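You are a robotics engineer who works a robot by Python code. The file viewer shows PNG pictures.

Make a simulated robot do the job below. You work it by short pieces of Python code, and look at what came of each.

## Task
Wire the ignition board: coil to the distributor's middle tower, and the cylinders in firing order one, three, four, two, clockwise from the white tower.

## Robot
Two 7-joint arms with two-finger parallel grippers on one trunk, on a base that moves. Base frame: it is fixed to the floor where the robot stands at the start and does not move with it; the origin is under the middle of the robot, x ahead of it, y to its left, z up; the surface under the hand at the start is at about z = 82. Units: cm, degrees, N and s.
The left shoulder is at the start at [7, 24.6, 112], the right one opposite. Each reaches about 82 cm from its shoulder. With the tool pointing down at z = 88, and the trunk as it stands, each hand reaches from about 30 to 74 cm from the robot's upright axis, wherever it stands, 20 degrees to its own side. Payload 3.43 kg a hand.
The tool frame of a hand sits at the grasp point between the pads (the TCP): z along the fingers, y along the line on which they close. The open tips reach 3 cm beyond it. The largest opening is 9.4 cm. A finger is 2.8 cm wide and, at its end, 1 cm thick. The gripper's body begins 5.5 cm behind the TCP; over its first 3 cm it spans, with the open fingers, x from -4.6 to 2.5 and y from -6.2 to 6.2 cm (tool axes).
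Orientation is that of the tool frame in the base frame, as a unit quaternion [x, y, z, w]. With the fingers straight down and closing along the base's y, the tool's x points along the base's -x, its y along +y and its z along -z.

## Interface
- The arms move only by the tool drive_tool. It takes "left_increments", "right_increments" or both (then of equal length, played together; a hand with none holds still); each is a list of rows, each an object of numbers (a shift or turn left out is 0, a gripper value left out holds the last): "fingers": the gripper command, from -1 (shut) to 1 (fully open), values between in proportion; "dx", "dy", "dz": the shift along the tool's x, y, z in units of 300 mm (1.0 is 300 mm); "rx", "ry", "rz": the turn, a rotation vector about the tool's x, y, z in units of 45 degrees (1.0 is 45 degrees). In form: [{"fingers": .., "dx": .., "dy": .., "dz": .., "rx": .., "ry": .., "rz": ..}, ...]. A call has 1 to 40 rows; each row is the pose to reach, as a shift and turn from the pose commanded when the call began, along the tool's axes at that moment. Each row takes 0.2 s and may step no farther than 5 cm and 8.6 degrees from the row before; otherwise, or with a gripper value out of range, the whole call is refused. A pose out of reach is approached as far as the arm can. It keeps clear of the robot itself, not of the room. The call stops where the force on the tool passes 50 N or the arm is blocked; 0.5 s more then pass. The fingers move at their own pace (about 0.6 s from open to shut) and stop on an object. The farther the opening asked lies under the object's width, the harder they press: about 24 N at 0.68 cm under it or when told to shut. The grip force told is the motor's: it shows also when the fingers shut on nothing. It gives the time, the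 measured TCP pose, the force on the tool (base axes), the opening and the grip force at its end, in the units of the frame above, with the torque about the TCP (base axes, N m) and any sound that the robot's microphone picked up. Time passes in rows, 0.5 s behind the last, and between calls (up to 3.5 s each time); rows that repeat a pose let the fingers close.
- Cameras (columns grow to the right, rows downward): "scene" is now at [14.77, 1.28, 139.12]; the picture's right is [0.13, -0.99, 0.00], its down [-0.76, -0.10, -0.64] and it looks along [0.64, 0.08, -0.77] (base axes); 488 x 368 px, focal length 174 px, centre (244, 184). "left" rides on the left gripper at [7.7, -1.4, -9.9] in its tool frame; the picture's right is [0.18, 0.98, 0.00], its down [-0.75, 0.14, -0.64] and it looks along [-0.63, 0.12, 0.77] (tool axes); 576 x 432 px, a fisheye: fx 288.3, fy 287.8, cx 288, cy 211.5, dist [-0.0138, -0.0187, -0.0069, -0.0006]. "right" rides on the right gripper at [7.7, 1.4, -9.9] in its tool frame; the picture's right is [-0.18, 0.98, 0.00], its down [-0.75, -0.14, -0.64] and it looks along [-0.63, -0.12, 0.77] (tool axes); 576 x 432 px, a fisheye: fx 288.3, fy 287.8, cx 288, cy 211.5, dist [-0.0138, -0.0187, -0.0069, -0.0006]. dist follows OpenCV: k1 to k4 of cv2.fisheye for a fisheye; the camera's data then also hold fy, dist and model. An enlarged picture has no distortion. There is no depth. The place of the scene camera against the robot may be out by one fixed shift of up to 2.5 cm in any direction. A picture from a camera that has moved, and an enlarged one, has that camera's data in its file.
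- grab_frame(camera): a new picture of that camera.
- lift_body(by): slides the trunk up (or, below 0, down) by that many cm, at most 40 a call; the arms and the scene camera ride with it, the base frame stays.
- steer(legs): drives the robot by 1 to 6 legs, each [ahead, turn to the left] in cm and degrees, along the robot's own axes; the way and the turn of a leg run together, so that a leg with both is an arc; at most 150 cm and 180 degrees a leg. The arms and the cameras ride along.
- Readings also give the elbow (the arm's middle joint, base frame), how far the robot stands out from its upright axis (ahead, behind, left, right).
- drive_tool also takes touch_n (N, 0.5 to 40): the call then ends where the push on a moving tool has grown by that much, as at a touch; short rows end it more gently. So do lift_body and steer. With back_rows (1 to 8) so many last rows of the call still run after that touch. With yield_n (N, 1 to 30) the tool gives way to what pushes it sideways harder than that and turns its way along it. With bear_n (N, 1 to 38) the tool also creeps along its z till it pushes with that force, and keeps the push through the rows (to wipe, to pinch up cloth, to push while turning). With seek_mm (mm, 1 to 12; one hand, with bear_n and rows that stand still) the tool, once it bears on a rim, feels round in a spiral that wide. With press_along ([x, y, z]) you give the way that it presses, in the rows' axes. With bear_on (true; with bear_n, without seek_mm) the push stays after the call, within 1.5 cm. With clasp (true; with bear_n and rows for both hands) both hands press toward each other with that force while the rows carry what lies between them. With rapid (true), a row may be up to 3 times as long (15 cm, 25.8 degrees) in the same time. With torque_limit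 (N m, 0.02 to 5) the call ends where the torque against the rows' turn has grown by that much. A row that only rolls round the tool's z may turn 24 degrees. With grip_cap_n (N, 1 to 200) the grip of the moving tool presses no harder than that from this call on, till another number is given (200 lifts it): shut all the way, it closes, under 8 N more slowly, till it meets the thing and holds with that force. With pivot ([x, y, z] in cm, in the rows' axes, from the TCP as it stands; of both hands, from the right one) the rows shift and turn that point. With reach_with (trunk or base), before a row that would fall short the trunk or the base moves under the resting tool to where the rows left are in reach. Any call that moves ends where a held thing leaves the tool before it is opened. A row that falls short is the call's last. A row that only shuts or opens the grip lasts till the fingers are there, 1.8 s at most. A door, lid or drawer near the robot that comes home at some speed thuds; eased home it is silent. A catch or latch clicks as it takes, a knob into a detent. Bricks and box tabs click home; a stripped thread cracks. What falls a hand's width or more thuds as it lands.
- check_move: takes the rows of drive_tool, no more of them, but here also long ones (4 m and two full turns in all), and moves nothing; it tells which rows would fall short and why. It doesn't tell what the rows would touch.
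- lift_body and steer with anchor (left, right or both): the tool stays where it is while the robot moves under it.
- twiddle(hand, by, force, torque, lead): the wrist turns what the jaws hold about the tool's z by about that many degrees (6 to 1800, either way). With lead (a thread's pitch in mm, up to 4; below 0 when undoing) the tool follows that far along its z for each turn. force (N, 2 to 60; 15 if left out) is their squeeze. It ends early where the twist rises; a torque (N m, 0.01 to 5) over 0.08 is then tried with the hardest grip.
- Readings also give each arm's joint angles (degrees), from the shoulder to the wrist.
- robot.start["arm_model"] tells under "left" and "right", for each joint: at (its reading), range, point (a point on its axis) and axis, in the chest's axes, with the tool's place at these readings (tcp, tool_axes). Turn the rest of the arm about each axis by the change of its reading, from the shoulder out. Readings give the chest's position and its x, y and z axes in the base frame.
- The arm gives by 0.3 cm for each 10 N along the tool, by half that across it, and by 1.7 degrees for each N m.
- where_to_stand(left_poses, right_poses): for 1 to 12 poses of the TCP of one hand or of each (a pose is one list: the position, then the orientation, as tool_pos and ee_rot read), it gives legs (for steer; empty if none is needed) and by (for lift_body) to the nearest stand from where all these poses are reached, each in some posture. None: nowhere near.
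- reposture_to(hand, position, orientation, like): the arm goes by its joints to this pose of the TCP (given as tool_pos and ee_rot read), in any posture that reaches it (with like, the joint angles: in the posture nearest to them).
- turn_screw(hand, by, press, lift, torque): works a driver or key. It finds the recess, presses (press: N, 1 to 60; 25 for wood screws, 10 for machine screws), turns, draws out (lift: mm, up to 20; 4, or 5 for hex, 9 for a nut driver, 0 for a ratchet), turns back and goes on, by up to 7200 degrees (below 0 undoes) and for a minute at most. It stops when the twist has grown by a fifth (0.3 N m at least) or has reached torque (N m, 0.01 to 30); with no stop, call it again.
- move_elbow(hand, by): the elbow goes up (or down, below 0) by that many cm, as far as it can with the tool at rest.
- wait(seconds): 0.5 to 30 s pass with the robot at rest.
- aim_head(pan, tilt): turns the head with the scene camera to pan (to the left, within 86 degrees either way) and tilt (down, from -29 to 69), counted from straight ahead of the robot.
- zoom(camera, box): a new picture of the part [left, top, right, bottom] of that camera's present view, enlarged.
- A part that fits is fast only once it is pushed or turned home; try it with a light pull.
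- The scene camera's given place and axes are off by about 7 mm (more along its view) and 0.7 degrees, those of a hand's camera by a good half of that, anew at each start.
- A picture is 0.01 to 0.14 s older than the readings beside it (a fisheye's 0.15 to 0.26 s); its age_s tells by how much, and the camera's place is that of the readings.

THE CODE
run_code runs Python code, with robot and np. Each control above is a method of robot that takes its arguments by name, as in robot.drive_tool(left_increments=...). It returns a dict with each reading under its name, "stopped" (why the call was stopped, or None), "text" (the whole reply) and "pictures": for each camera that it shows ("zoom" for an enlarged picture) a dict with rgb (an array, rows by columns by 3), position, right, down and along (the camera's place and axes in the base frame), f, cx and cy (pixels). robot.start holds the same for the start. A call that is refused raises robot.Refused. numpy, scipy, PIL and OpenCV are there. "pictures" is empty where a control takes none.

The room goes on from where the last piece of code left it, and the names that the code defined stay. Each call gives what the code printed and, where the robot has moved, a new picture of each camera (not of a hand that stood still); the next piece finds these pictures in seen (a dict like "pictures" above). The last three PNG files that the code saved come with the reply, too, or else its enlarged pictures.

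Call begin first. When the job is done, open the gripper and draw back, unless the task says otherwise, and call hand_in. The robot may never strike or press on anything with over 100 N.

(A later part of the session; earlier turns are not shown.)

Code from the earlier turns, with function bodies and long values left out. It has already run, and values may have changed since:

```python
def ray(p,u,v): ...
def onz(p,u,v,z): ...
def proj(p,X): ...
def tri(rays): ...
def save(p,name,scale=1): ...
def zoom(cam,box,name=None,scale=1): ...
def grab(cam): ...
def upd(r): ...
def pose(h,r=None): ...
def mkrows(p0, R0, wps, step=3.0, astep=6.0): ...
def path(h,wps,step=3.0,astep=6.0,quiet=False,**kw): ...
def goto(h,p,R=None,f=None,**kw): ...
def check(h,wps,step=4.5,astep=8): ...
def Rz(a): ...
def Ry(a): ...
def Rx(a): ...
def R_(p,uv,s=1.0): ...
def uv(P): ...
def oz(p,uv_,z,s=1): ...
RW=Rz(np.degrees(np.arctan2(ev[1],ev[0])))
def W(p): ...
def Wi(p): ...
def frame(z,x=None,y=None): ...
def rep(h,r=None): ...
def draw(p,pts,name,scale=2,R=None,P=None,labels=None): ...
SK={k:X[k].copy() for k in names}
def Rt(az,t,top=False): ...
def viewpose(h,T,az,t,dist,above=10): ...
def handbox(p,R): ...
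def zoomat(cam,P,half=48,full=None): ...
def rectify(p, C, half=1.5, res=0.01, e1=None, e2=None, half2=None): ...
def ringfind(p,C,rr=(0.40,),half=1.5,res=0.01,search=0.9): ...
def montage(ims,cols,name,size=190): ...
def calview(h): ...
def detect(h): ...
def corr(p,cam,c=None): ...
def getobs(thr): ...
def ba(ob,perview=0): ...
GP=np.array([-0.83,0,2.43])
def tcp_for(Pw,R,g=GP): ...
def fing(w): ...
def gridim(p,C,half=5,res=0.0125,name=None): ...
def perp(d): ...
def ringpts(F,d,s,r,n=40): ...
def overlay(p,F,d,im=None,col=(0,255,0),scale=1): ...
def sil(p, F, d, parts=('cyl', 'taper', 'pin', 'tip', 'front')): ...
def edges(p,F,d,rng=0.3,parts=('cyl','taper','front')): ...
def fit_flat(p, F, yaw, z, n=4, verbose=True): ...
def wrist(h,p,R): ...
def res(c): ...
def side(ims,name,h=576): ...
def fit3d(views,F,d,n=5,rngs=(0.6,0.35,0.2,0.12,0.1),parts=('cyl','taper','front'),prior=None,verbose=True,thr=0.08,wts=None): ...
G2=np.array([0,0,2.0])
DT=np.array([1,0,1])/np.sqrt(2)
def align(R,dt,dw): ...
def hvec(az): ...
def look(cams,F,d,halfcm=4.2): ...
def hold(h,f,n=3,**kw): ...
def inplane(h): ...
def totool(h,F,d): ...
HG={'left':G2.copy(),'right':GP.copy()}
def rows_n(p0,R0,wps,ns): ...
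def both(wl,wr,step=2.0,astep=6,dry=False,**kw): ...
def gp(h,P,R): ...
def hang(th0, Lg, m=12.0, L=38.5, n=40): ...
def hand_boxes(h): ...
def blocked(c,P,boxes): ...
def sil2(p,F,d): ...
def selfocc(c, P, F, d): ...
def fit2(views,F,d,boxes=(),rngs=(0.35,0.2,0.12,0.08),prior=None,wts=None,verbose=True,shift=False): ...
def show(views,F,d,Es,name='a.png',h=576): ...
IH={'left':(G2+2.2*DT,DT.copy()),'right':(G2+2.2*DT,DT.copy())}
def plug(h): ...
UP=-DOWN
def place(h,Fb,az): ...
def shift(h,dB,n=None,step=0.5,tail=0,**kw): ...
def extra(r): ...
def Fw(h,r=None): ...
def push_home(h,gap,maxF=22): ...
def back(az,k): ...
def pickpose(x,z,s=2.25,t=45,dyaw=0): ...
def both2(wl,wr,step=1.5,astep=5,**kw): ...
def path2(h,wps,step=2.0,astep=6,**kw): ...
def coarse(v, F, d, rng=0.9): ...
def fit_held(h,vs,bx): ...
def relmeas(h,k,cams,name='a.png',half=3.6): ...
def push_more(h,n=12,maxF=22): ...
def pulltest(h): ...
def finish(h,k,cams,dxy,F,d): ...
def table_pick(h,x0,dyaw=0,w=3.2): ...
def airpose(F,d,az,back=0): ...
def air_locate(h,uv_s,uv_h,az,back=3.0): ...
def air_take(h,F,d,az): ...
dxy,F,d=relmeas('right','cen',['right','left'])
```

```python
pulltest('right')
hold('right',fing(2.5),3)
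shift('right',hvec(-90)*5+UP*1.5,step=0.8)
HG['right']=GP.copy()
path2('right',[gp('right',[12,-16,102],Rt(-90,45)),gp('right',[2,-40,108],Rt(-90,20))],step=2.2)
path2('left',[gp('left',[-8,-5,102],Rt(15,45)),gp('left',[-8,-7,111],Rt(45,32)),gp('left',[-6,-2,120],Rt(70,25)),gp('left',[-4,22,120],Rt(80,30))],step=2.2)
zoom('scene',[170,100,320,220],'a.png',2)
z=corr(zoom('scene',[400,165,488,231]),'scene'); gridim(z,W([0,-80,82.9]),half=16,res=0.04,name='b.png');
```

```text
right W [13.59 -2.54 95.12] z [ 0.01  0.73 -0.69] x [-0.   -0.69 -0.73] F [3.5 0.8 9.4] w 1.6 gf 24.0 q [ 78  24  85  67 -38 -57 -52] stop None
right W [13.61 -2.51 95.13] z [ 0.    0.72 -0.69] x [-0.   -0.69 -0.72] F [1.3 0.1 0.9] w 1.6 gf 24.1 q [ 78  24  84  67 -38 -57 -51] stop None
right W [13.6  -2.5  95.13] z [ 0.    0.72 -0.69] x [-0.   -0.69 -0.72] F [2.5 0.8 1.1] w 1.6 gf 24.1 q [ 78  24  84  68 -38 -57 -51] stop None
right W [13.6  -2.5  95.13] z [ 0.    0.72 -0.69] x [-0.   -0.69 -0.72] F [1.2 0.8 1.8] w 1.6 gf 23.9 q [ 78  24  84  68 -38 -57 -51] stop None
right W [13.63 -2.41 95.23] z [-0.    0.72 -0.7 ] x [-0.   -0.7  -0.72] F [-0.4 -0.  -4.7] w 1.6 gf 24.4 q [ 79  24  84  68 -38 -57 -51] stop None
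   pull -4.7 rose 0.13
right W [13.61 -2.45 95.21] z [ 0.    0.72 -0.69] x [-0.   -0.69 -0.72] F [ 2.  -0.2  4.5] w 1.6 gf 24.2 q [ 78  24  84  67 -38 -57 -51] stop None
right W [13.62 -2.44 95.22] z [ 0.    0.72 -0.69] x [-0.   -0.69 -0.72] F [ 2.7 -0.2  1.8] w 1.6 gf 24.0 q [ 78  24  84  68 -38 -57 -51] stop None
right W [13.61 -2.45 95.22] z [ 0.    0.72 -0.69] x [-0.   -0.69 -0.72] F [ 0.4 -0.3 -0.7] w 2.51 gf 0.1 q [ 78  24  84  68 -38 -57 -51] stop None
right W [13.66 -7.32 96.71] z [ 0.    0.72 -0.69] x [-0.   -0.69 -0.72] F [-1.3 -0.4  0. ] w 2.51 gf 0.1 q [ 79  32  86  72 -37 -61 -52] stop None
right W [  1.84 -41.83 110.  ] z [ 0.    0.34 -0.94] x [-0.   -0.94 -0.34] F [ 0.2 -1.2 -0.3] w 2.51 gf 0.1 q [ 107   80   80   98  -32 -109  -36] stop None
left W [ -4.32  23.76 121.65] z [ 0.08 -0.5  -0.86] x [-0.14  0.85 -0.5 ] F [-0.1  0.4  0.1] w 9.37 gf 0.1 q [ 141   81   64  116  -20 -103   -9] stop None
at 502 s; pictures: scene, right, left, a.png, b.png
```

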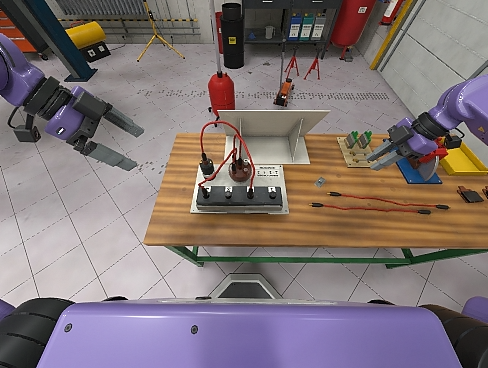

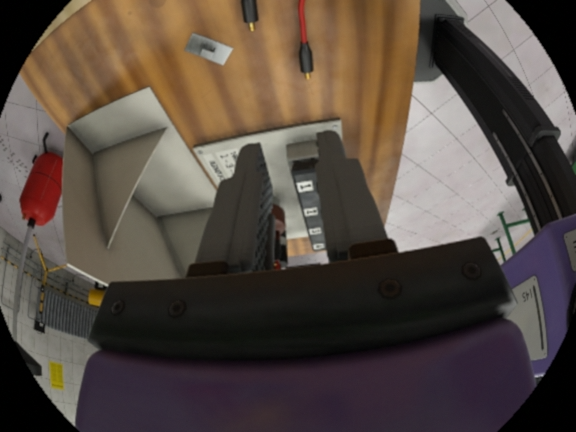

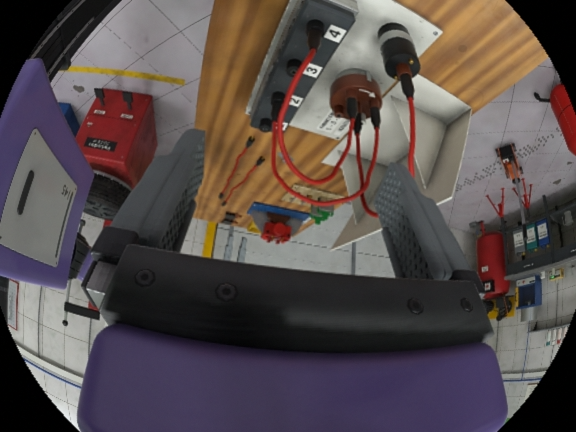

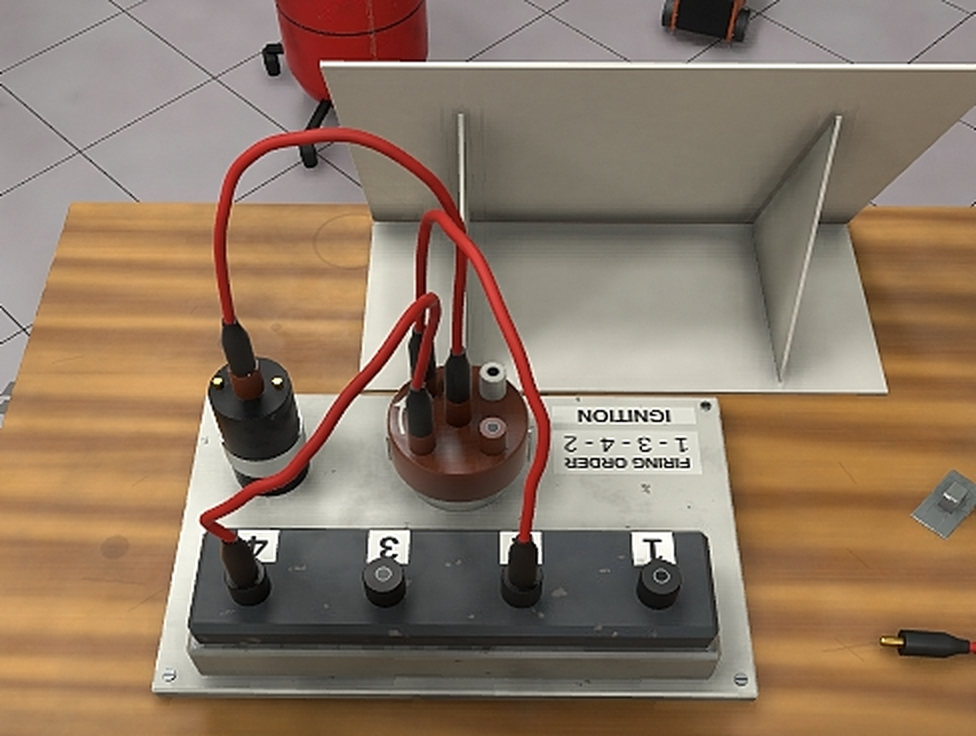

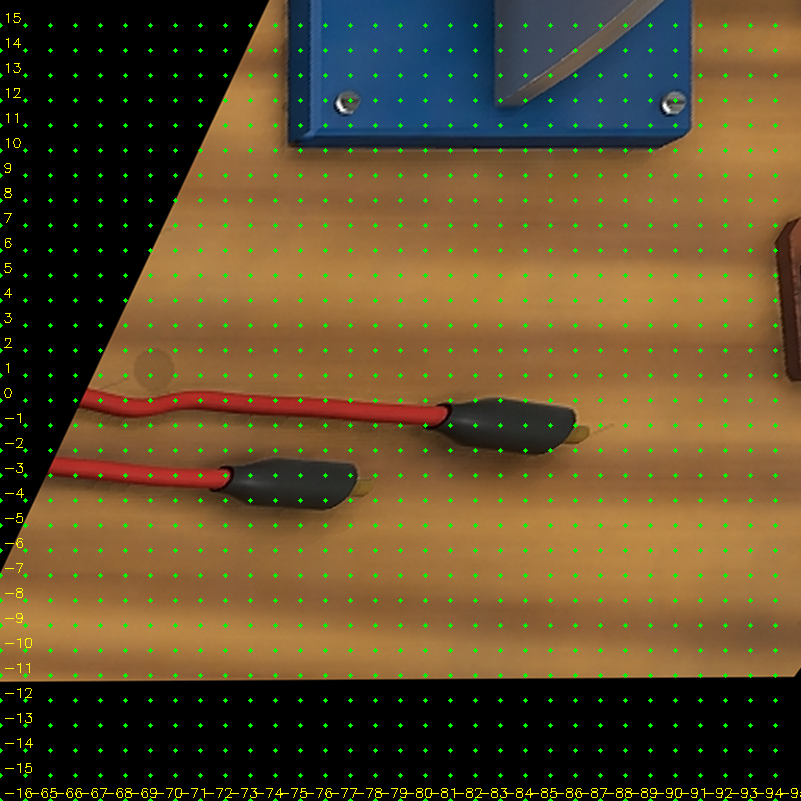

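```python
path2('right',[gp('right',[-2,-58,106],Rt(-90,-12)),gp('right',[-3.3,-74,92],Rt(-86,-45))+(fing(3.6),)],step=2)
```

```text
right W [ -2.75 -73.04  94.21] z [-0.04 -0.71 -0.71] x [-0.05 -0.7   0.71] F [-0.6  0.5 -0.2] w 3.62 gf 0.1 q [  96   83   59   83 -107  -89  -44] stop None
at 506 s; pictures: scene, right
```

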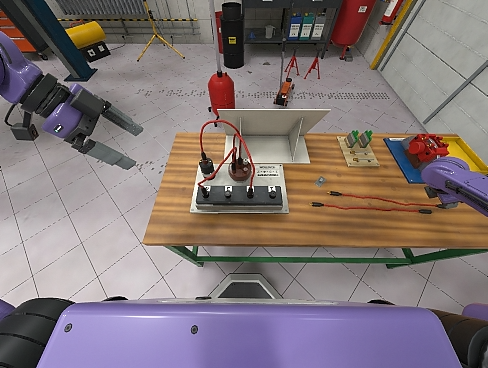

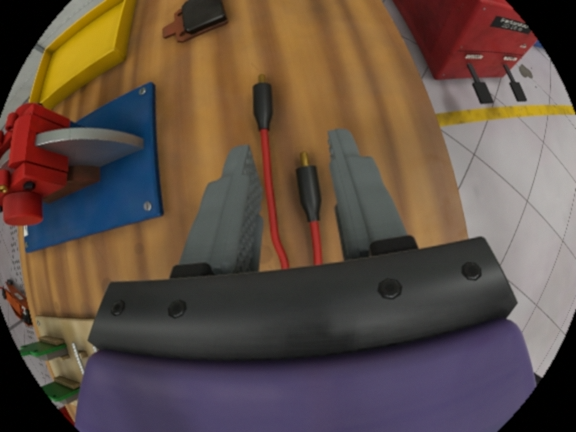

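```python
x=table_pick('right',[-3.9,-76.8,-93],w=2.9)
```

```text
flat [ -3.32 -76.88 -93.58] n 46 mean -0.017 rms 0.025
right W [ -3.1  -73.38  87.5 ] z [-0.04 -0.71 -0.7 ] x [-0.05 -0.7   0.71] F [ 0.5 -0.5  0.8] w 2.91 gf 0.0 q [  90   76   53   76 -109  -77  -41] stop None
flat [ -3.44 -76.74 -93.45] n 46 mean -0.023 rms 0.033
right W [ -3.24 -73.43  86.12] z [-0.04 -0.7  -0.71] x [-0.04 -0.71  0.7 ] F [ 0.3 -0.3  1. ] w 2.91 gf 0.1 q [  88   75   52   74 -109  -75  -41] stop None
right W [ -3.41 -73.26  85.1 ] z [-0.04 -0.7  -0.71] x [-0.04 -0.71  0.7 ] F [ 0.7 -0.1 -0.2] w 2.91 gf 0.2 q [  87   74   52   73 -109  -73  -40] stop stopped in row 9 (right hand): the force on the tool changed by as much as was asked; the commanded pose now lies on the row's line, as far along as the tool got
grasp pt [ -3.49 -74.38  82.79] F [ -3.44 -76.74 -93.45] corners [array([ -1.49, -74.49,  81.98]), array([ -5.49, -74.25,  81.99])]
at 512 s; pictures: scene, right, a.png
```

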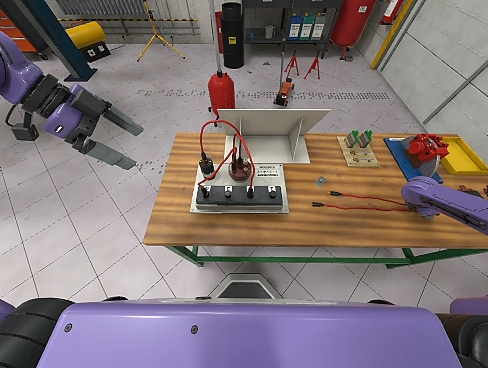

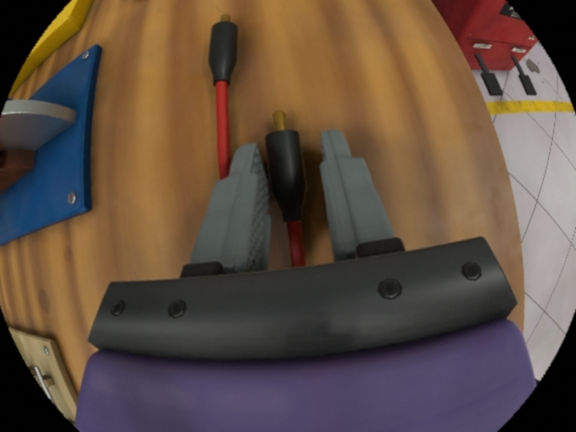

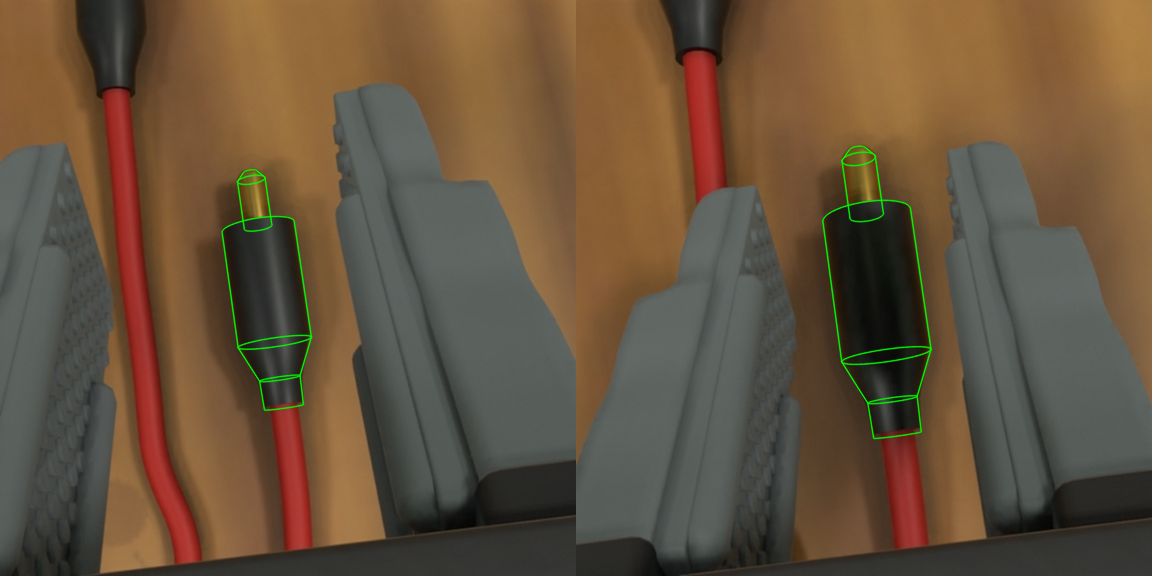

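```python
shift('right',UP*0.05+RW.apply([0.12,0,0]),n=1,tail=1)
hold('right',fing(2.2),2); hold('right',-1)
IH['right']=(np.array([0.9,0.1,3.9]),DT.copy())
shift('right',UP*3,step=0.7)
path2('right',[gp('right',[-4,-67,100],Rt(-88,-38)),gp('right',[-5,-58,115],Rt(-90,-20)),gp('right',[-5,-54,127],Rt(-92,-4))],step=1.3)
path2('right',[gp('right',[-5,-48,131],Rt(-98,2)),gp('right',[-6,-38,131],Rt(-105,4))],step=0.7)
HG['left']=G2.copy()
path2('left',[gp('left',[-9,6,117],Rt(90,35)),gp('left',[-11,-8,103],Rt(90,45))+(fing(6.5),)],step=2)
upd(robot.wait(seconds=3));
```

```text
right W [ -3.19 -73.34  85.1 ] z [-0.05 -0.7  -0.71] x [-0.04 -0.71  0.7 ] F [-0.4  0.6 -0.1] w 2.91 gf 0.2 q [  87   73   52   73 -109  -73  -41] stop None
right W [ -3.15 -73.33  85.1 ] z [-0.05 -0.7  -0.71] x [-0.04 -0.71  0.7 ] F [ 0.6 -0.4 -0.7] w 2.19 gf 0.7 q [  87   73   52   73 -109  -73  -41] stop None
right W [ -3.16 -73.32  85.1 ] z [-0.05 -0.7  -0.71] x [-0.04 -0.71  0.7 ] F [-0.2  0.4  0.3] w 1.66 gf 23.6 q [  87   73   52   73 -109  -73  -41] stop None
right W [ -3.21 -73.2   88.11] z [-0.05 -0.7  -0.71] x [-0.04 -0.71  0.7 ] F [ 0.2  0.2 -1.2] w 1.66 gf 23.8 q [  92   77   52   77 -108  -78  -42] stop None
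right W [ -5.15 -54.47 129.48] z [ 0.   -0.07 -1.  ] x [ 0.04 -1.    0.07] F [-0.  -1.5 -0.6] w 1.65 gf 23.8 q [ 170   72   39   86   -2 -165  -11] stop None
right W [ -5.69 -39.18 133.3 ] z [-0.02  0.07 -1.  ] x [ 0.25 -0.96 -0.07] F [ 1.   0.3 -0.1] w 1.65 gf 23.6 q [ 166   61   47   95   10 -150  -13] stop None
left W [-10.97  -6.5  104.65] z [-0.01 -0.7  -0.71] x [-0.    0.71 -0.7 ] F [0.3 0.  0.2] w 6.48 gf 0.1 q [118  37  58 131 -67 -24  -5] stop None
at 537 s; pictures: scene, right, left
```

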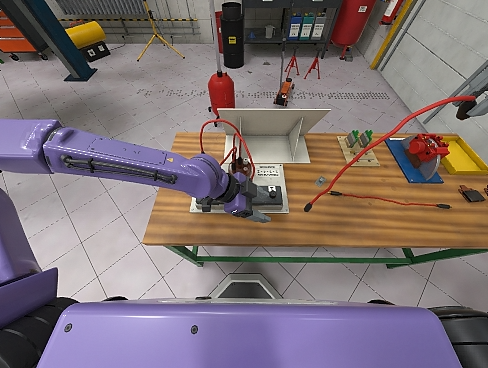

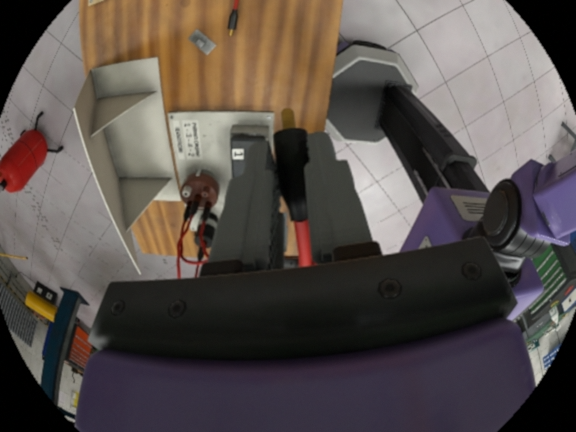

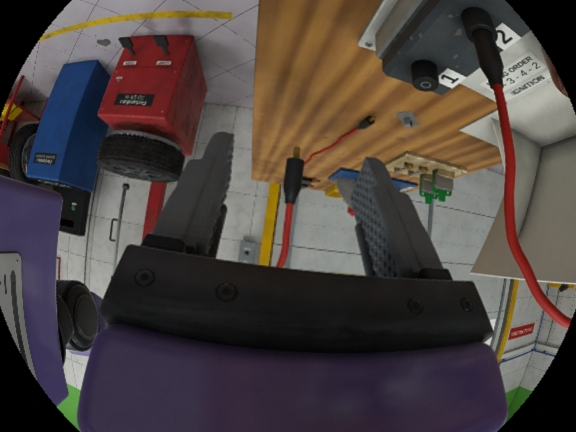

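```python
FT=np.array([1.45,0,3.65])
F,d=air_locate('left',(308,208),(294,175),88)
```

```text
[ -9.65 -21.63  99.76] [0.11245148410458317, 0.11245148410459307]
F [ -9.59 -21.64  98.3 ] d [-0.01  0.01 -1.  ] n 97 med 0.01
F [ -9.56 -21.69  98.29] d [ 0.01 -0.01 -1.  ] n [62, 78] med 0.009
left W [ -9.81 -17.42 101.85] z [ 0.03 -0.72 -0.7 ] x [-0.02  0.7  -0.72] F [-0.5 -0.6 -0.6] w 4.48 gf 0.1 q [118   9  56 116 -93 -10  27] stop None
F [ -9.59 -21.65  98.35] d [ 0.01 -0.01 -1.  ] n [62, 78] med 0.01
at 539 s; pictures: scene, left, a.png
```

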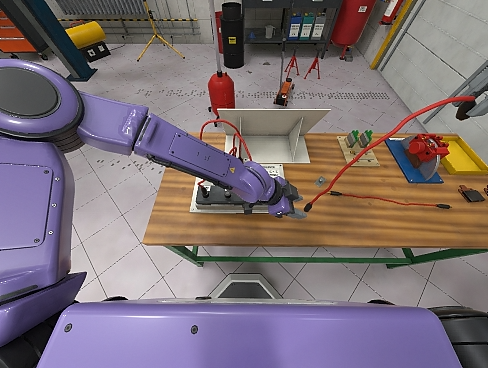

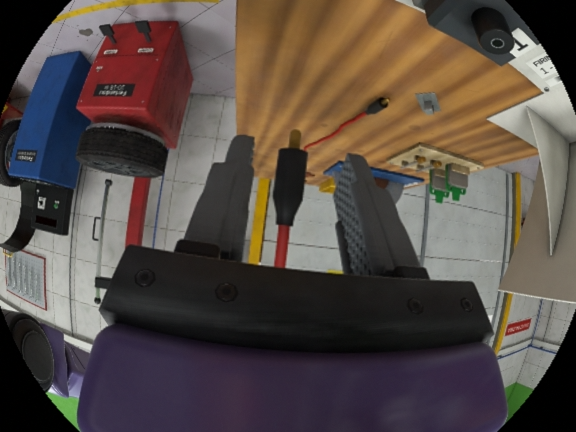

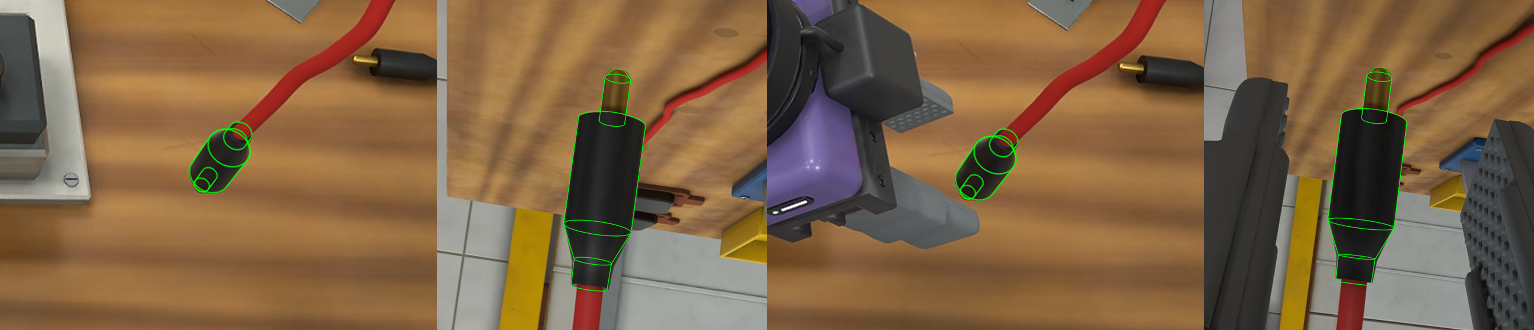

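```python
air_take('left',F,d,88)
wl=[gp('left',[-9,-17,110],Rt(88,45)),gp('left',[-7,-10,117],Rt(80,45))]
wr=[gp('right',[-4,-34,125],Rt(-98,22)),gp('right',[0,-27,117],Rt(-90,45))]
both2(wl,wr,step=1.0,astep=3)
wl=[gp('left',[-4,-3,117],Rt(40,45)),gp('left',[-2,4,116],Rt(0,45))]
wr=[gp('right',[6,-18,117],Rt(-90,45)),gp('right',[11.2,-9,116],Rt(-90,45))]
both2(wl,wr,step=1.2,astep=3.5)
```

```text
left W [ -9.65 -19.99 101.88] z [ 0.03 -0.72 -0.7 ] x [-0.02  0.7  -0.72] F [-0.3 -0.5  0.2] w 4.48 gf 0.1 q [118   5  57 111 -90 -10  26] stop None
F [ -9.44 -22.06  98.26] d [ 0.01 -0.01 -1.  ] n [76] med 0.005
before shut [1.16 0.1  4.01] [ 0.71 -0.    0.71] want [1.45 0.   3.65]
left W [ -9.64 -20.41 101.8 ] z [ 0.03 -0.72 -0.69] x [-0.02  0.69 -0.72] F [-0.9 -0.3  0.6] w 4.48 gf 0.2 q [118   4  57 110 -90 -10  27] stop None
F [ -9.46 -21.81  98.29] d [ 0. -0. -1.] n [76] med 0.005
before shut [1.56 0.1  3.44] [ 0.72 -0.01  0.69] want [1.45 0.   3.65]
left W [ -9.67 -20.05 101.94] z [ 0.03 -0.72 -0.69] x [-0.02  0.69 -0.72] F [-0.5 -1.3 -0.1] w 4.48 gf 0.1 q [118   4  57 111 -90 -10  27] stop None
F [ -9.47 -21.53  98.34] d [ 0. -0. -1.] n [76] med 0.005
before shut [1.57 0.13 3.56] [ 0.72 -0.01  0.69] want [1.45 0.   3.65]
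left W [ -9.65 -20.08 101.96] z [ 0.03 -0.71 -0.7 ] x [-0.02  0.7  -0.71] F [ 0.1  0.3 -0.4] w 2.48 gf 0.1 q [118   4  57 111 -88 -11  25] stop None
left W [ -9.63 -20.11 101.94] z [ 0.03 -0.71 -0.7 ] x [-0.02  0.7  -0.71] F [ 0.9 -0.5 -0.3] w 1.59 gf 24.1 q [118   4  57 111 -88 -11  25] stop None
rows 23 back-to-back [32.6 18.3 32.6 18.4]
left W [ -7.31  -8.45 118.39] z [ 0.12 -0.7  -0.7 ] x [-0.12  0.69 -0.71] F [0.8 0.1 0.9] w 1.59 gf 24.0 q [127  37  73 124 -50 -40   9] stop None
right W [  0.23 -29.4  117.89] z [ 0.    0.71 -0.71] x [ 0.01 -0.71 -0.71] F [1.1 0.7 0. ] w 1.65 gf 24.1 q [137  76  53 106 -10 -90 -40] stop None
rows 24 back-to-back [18.6 18.  18.6 18.5]
left W [ -3.44   3.85 117.36] z [ 0.71  0.   -0.71] x [-0.71 -0.01 -0.71] F [0.  0.  0.2] w 1.59 gf 23.7 q [155  27  56 135 -74 -72 124] stop None
right W [ 10.93 -11.15 117.13] z [-0.    0.71 -0.7 ] x [-0.01 -0.7  -0.71] F [0.2 0.8 0.1] w 1.65 gf 23.8 q [120  38  61  84  -6 -69 -46] stop None
at 554 s; pictures: scene, right, left, b.png
```

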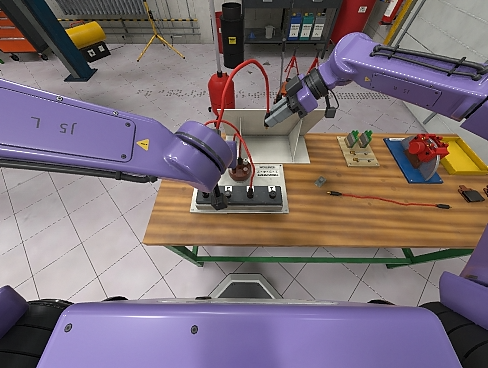

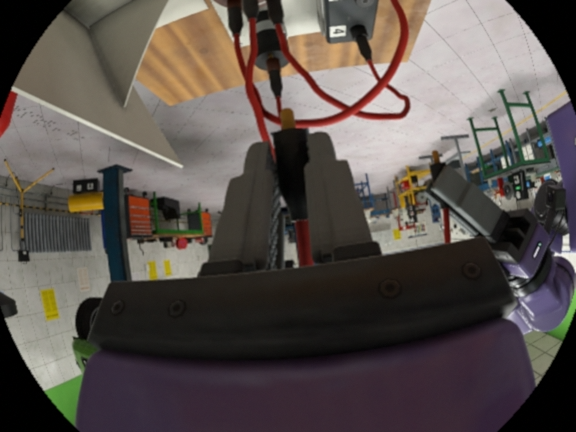

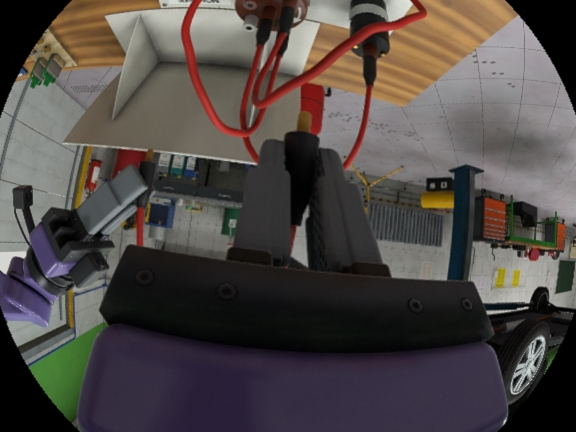

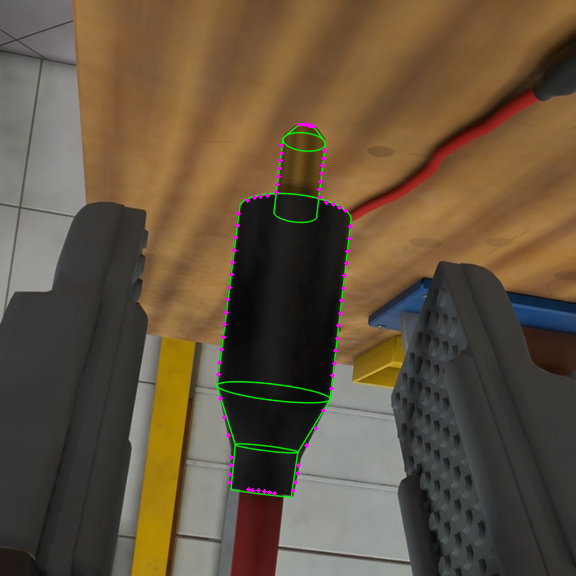

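```python
wl=[gp('left',[-1.5,4,108],Rt(0,45)),place('left',SK['c3']+UP*6,0)]
wr=[gp('right',[11.2,-9,107],Rt(-90,45)),place('right',SK['nr']+UP*5+RW.apply([0,-4,0]),-88)]
both2(wl,wr,step=0.9,astep=3,touch_n=6)
path2('right',[place('right',SK['nr']+UP*2.3,-88)],step=0.6,touch_n=6)
dxy,F,d=relmeas('right','nr',['right','left'])
zoom('scene',[190,100,310,200],'b.png',2);
```

```text
rows 21 back-to-back [18.2 15.6 18.2 15.6]
left W [ -1.56   3.91 101.21] z [ 0.72 -0.   -0.7 ] x [-0.7   0.   -0.72] F [-0.6 -1.8 -0.1] w 1.59 gf 23.8 q [ 133   13   43  134 -110  -71  153] stop None
right W [11.4  -8.99 99.87] z [ 0.03  0.71 -0.71] x [-0.03 -0.71 -0.71] F [-0.2 -0.8  0.8] w 1.65 gf 24.1 q [103  34  58  84 -16 -48 -61] stop None
right W [11.31 -4.83 97.05] z [ 0.03  0.7  -0.71] x [-0.03 -0.71 -0.7 ] F [ 0.4 -0.1  0.3] w 1.65 gf 24.1 q [ 99  28  58  81 -17 -44 -61] stop None
coarse [-0.04  0.08  0.05] [0.01 0.01] [np.float64(1.4), np.float64(1.49)]
F [11.28 -2.64 93.68] d [-0.01 -0.02 -1.  ] n [43, 50] med 0.008
ring [(array([11.17, -2.74, 91.48]), 15732), (array([11.14, -2.67, 91.48]), 14286)] tri [11.18 -2.68 91.45] [0.01 0.01] map [11.22 -2.74 91.48]
tip [11.26 -2.67 92.28] lat [-0.09  0.03] shift(W) [-0.09 -0.01  0.  ] gap 0.83 tool (array([0.82, 0.12, 3.93]), array([0.72, 0.01, 0.69]))
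at 564 s; pictures: scene, right, left, a.png, b.png
```

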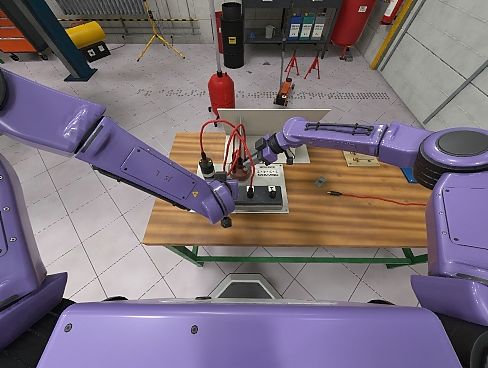

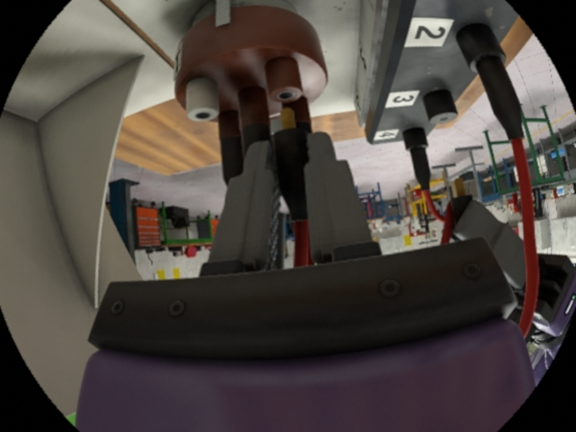

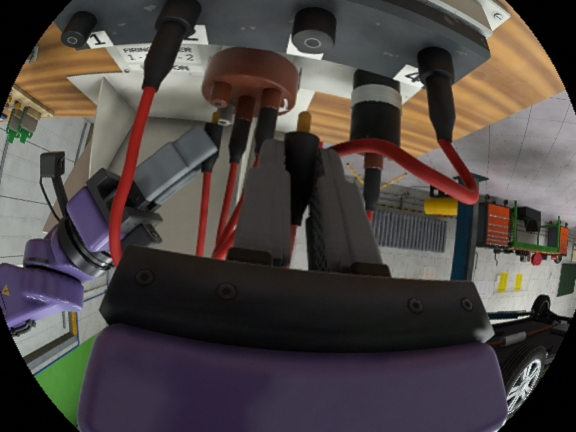

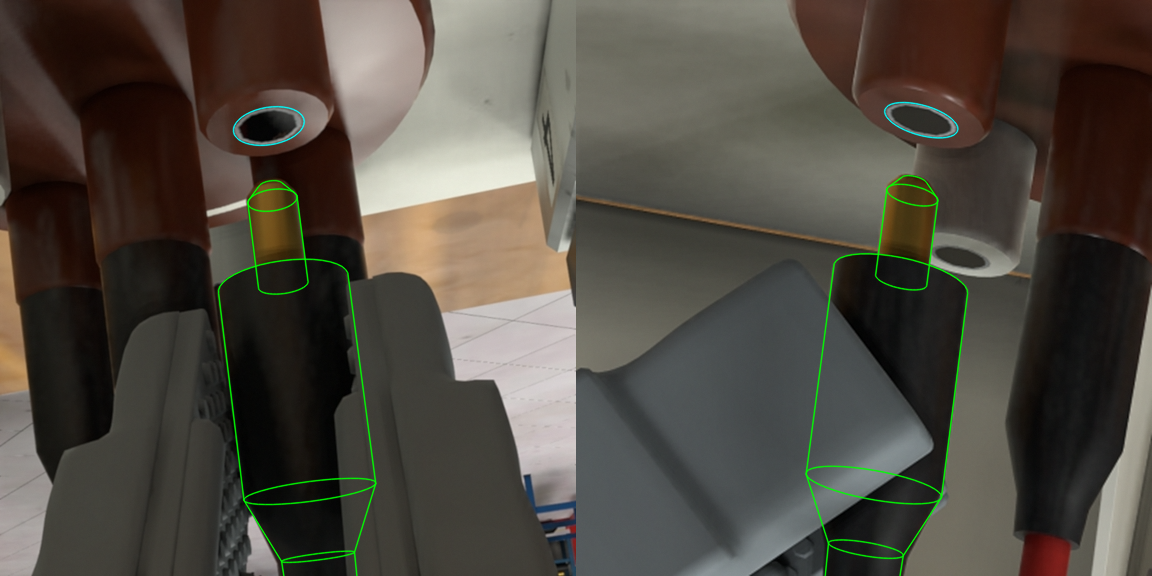

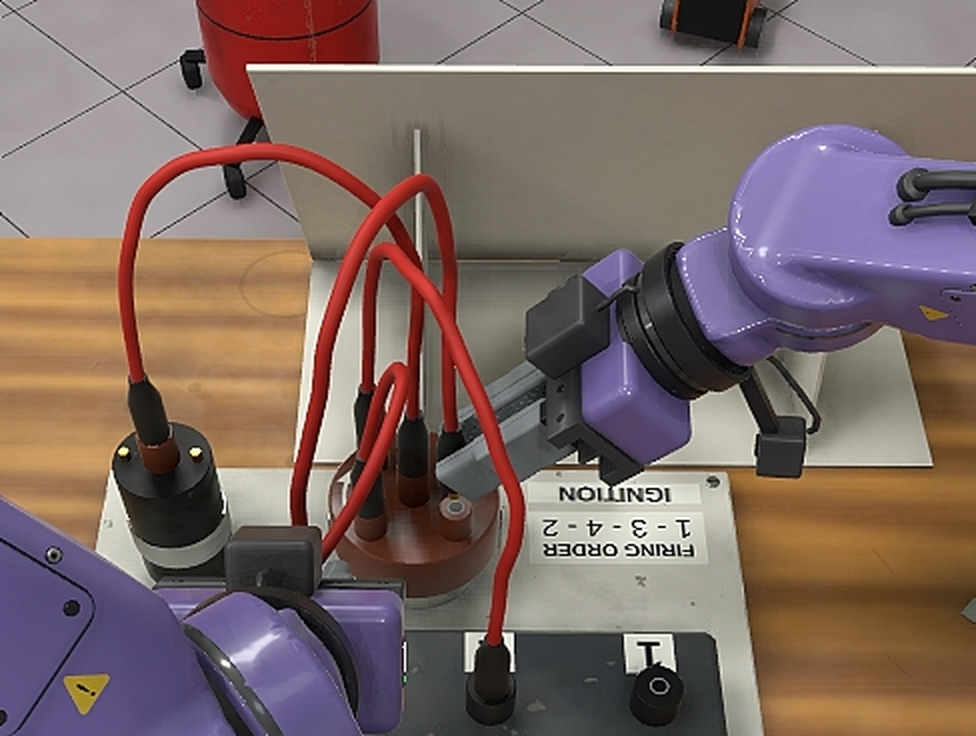

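```python
a=zoom('left',[180,30,500,300]); b=zoom('right',[360,90,540,270])
side([a['rgb'],b['rgb']],'a.png',h=700)
```

```text
at 564 s; pictures: a.png
```

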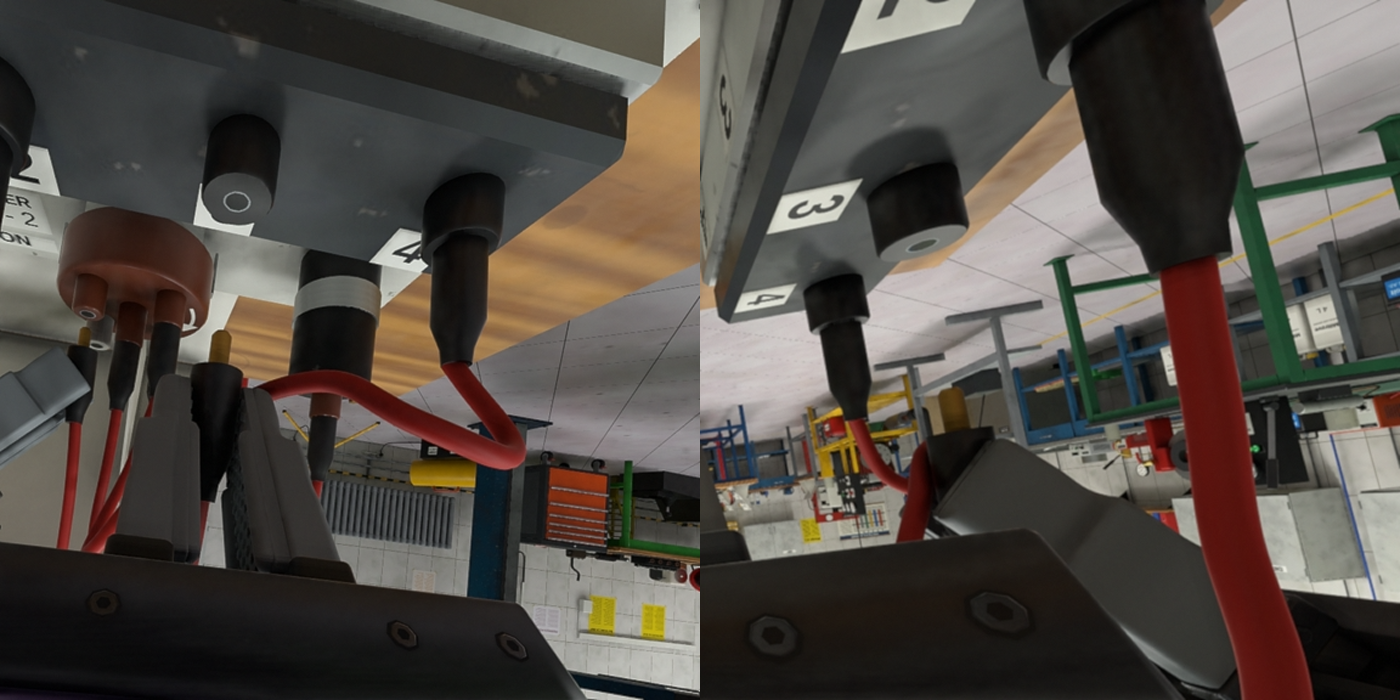

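```python
p,R=pose('left')
path2('left',[(p+RW.apply([-4.5,-1,0.5]),R)],step=0.6)
a=zoom('left',[180,30,500,300]); b=zoom('right',[360,90,540,270])
side([a['rgb'],b['rgb']],'a.png',h=600)
```

```text
left W [ -6.04   3.09 101.6 ] z [ 0.72 -0.   -0.7 ] x [-0.7   0.   -0.72] F [-1.  -0.5  0.3] w 1.59 gf 24.3 q [ 134    9   47  140 -105  -77  161] stop None
at 566 s; pictures: scene, left, a.png
```

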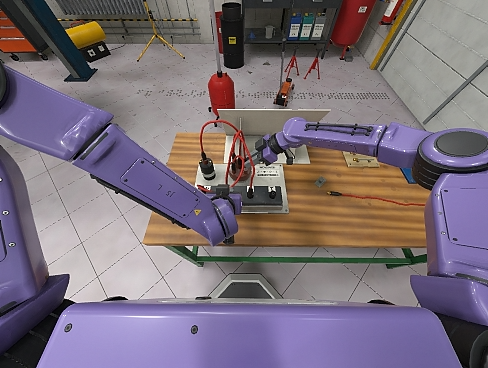

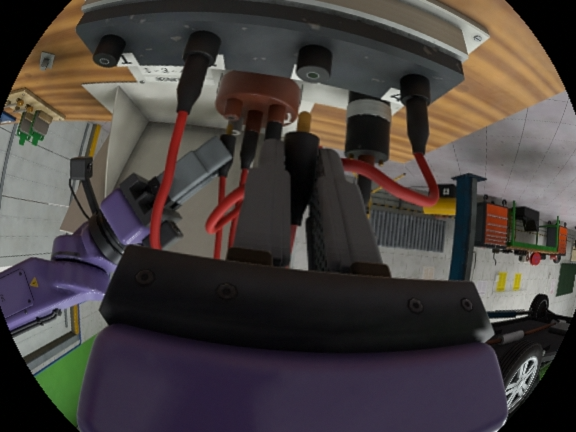

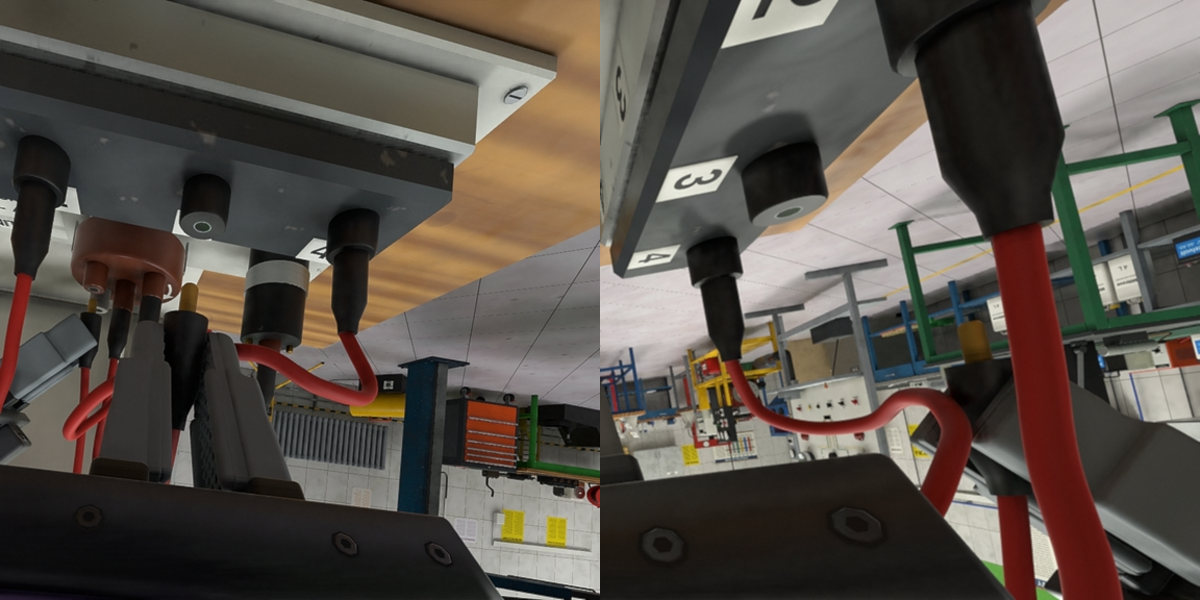

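```python
dxy,F,d=relmeas('right','nr',['right','left'])
ok=finish('right','nr',['right','left'],dxy,F,d)
```

```text
coarse [0.08 0.05 0.1 ] [0. 0.] [np.float64(1.4), np.float64(1.49)]
F [11.34 -2.65 93.74] d [-0.01 -0.02 -1.  ] n [44, 52] med 0.009
ring [(array([11.26, -2.58, 91.48]), 15971), (array([11.5 , -2.77, 91.48]), 12529)] tri [11.24 -2.74 91.57] [0.01 0.01] map [11.22 -2.74 91.48]
tip [11.33 -2.68 92.34] lat [-0.09  0.06] shift(W) [-0.09 -0.05  0.  ] gap 0.77 tool (array([0.77, 0.06, 3.87]), array([0.72, 0.01, 0.69]))
right W [11.15 -4.9  96.82] z [ 0.02  0.71 -0.71] x [-0.02 -0.71 -0.71] F [-0.  -0.2 -0.8] w 1.65 gf 24.2 q [ 98  28  58  80 -17 -44 -62] stop None
coarse [-0.08  0.05 -0.1 ] [0.14 0.14] [np.float64(1.45), np.float64(1.48)]
F [11.02 -2.61 93.32] d [-0.03 -0.01 -1.  ] n [45, 60] med 0.013
ring [(array([10.99, -2.83, 91.48]), 13781), (array([11.49, -2.75, 91.48]), 12284)] tri [11.03 -2.74 91.54] [0.11 0.11] map [11.22 -2.74 91.48]
tip [10.99 -2.63 91.92] lat [0.02 0.05] shift(W) [ 0.02 -0.05  0.  ] gap 0.38 tool (array([0.85, 0.19, 4.09]), array([0.72, 0.02, 0.7 ]))
right W [11.28 -4.93 96.26] z [ 0.02  0.71 -0.71] x [-0.02 -0.71 -0.71] F [1.1 0.3 0.2] w 1.65 gf 24.2 q [ 98  27  58  80 -17 -43 -63] stop None
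   in 0.18 []
right W [11.3  -4.88 96.04] z [ 0.03  0.71 -0.71] x [-0.02 -0.71 -0.71] F [3.2 0.2 2.7] w 1.65 gf 24.3 q [ 97  28  58  80 -17 -43 -63] stop None
   went 0.22 []
right W [11.19 -4.91 95.88] z [ 0.03  0.71 -0.7 ] x [-0.02 -0.7  -0.71] F [ 2.5 -0.4  4.7] w 1.65 gf 24.5 q [ 97  28  58  80 -17 -43 -64] stop None
   went 0.38 []
right W [11.22 -4.93 95.8 ] z [ 0.03  0.71 -0.7 ] x [-0.02 -0.7  -0.71] F [ 2.2 -0.3  4.8] w 1.65 gf 23.7 q [ 97  27  58  80 -17 -43 -64] stop None
   went 0.46 []
right W [11.11 -4.95 95.51] z [ 0.03  0.71 -0.7 ] x [-0.02 -0.7  -0.71] F [1.5 0.1 7.5] w 1.65 gf 24.0 q [ 96  27  58  80 -17 -42 -64] stop None
   went 0.75 []
right W [11.15 -4.9  95.48] z [ 0.03  0.71 -0.7 ] x [-0.03 -0.7  -0.71] F [2.5 0.3 9.1] w 1.65 gf 24.0 q [ 96  27  58  79 -17 -42 -64] stop None
   went 0.78 []
right W [11.15 -4.93 95.3 ] z [ 0.03  0.71 -0.7 ] x [-0.02 -0.7  -0.71] F [ 2.1 -0.5 13.9] w 1.65 gf 24.2 q [ 96  27  58  79 -17 -42 -64] stop None
   went 0.96 []
right W [11.14 -4.89 95.08] z [ 0.03  0.71 -0.7 ] x [-0.02 -0.7  -0.71] F [ 0.9 -0.3  8.9] w 1.65 gf 23.9 q [ 96  27  58  79 -17 -43 -64] stop None
   went 1.18 ['heard: snap']
right W [11.09 -4.88 94.98] z [ 0.03  0.71 -0.7 ] x [-0.02 -0.7  -0.71] F [ 2.1  0.5 12. ] w 1.65 gf 23.6 q [ 95  27  59  79 -17 -42 -65] stop None
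   went 1.28 []
right W [11.08 -4.89 94.97] z [ 0.03  0.72 -0.7 ] x [-0.02 -0.7  -0.72] F [ 0.7 -0.4 15.7] w 1.65 gf 23.9 q [ 95  27  59  79 -17 -42 -65] stop None
   went 1.29 []
snap True
at 577 s; pictures: scene, right, a.png, b.png
```

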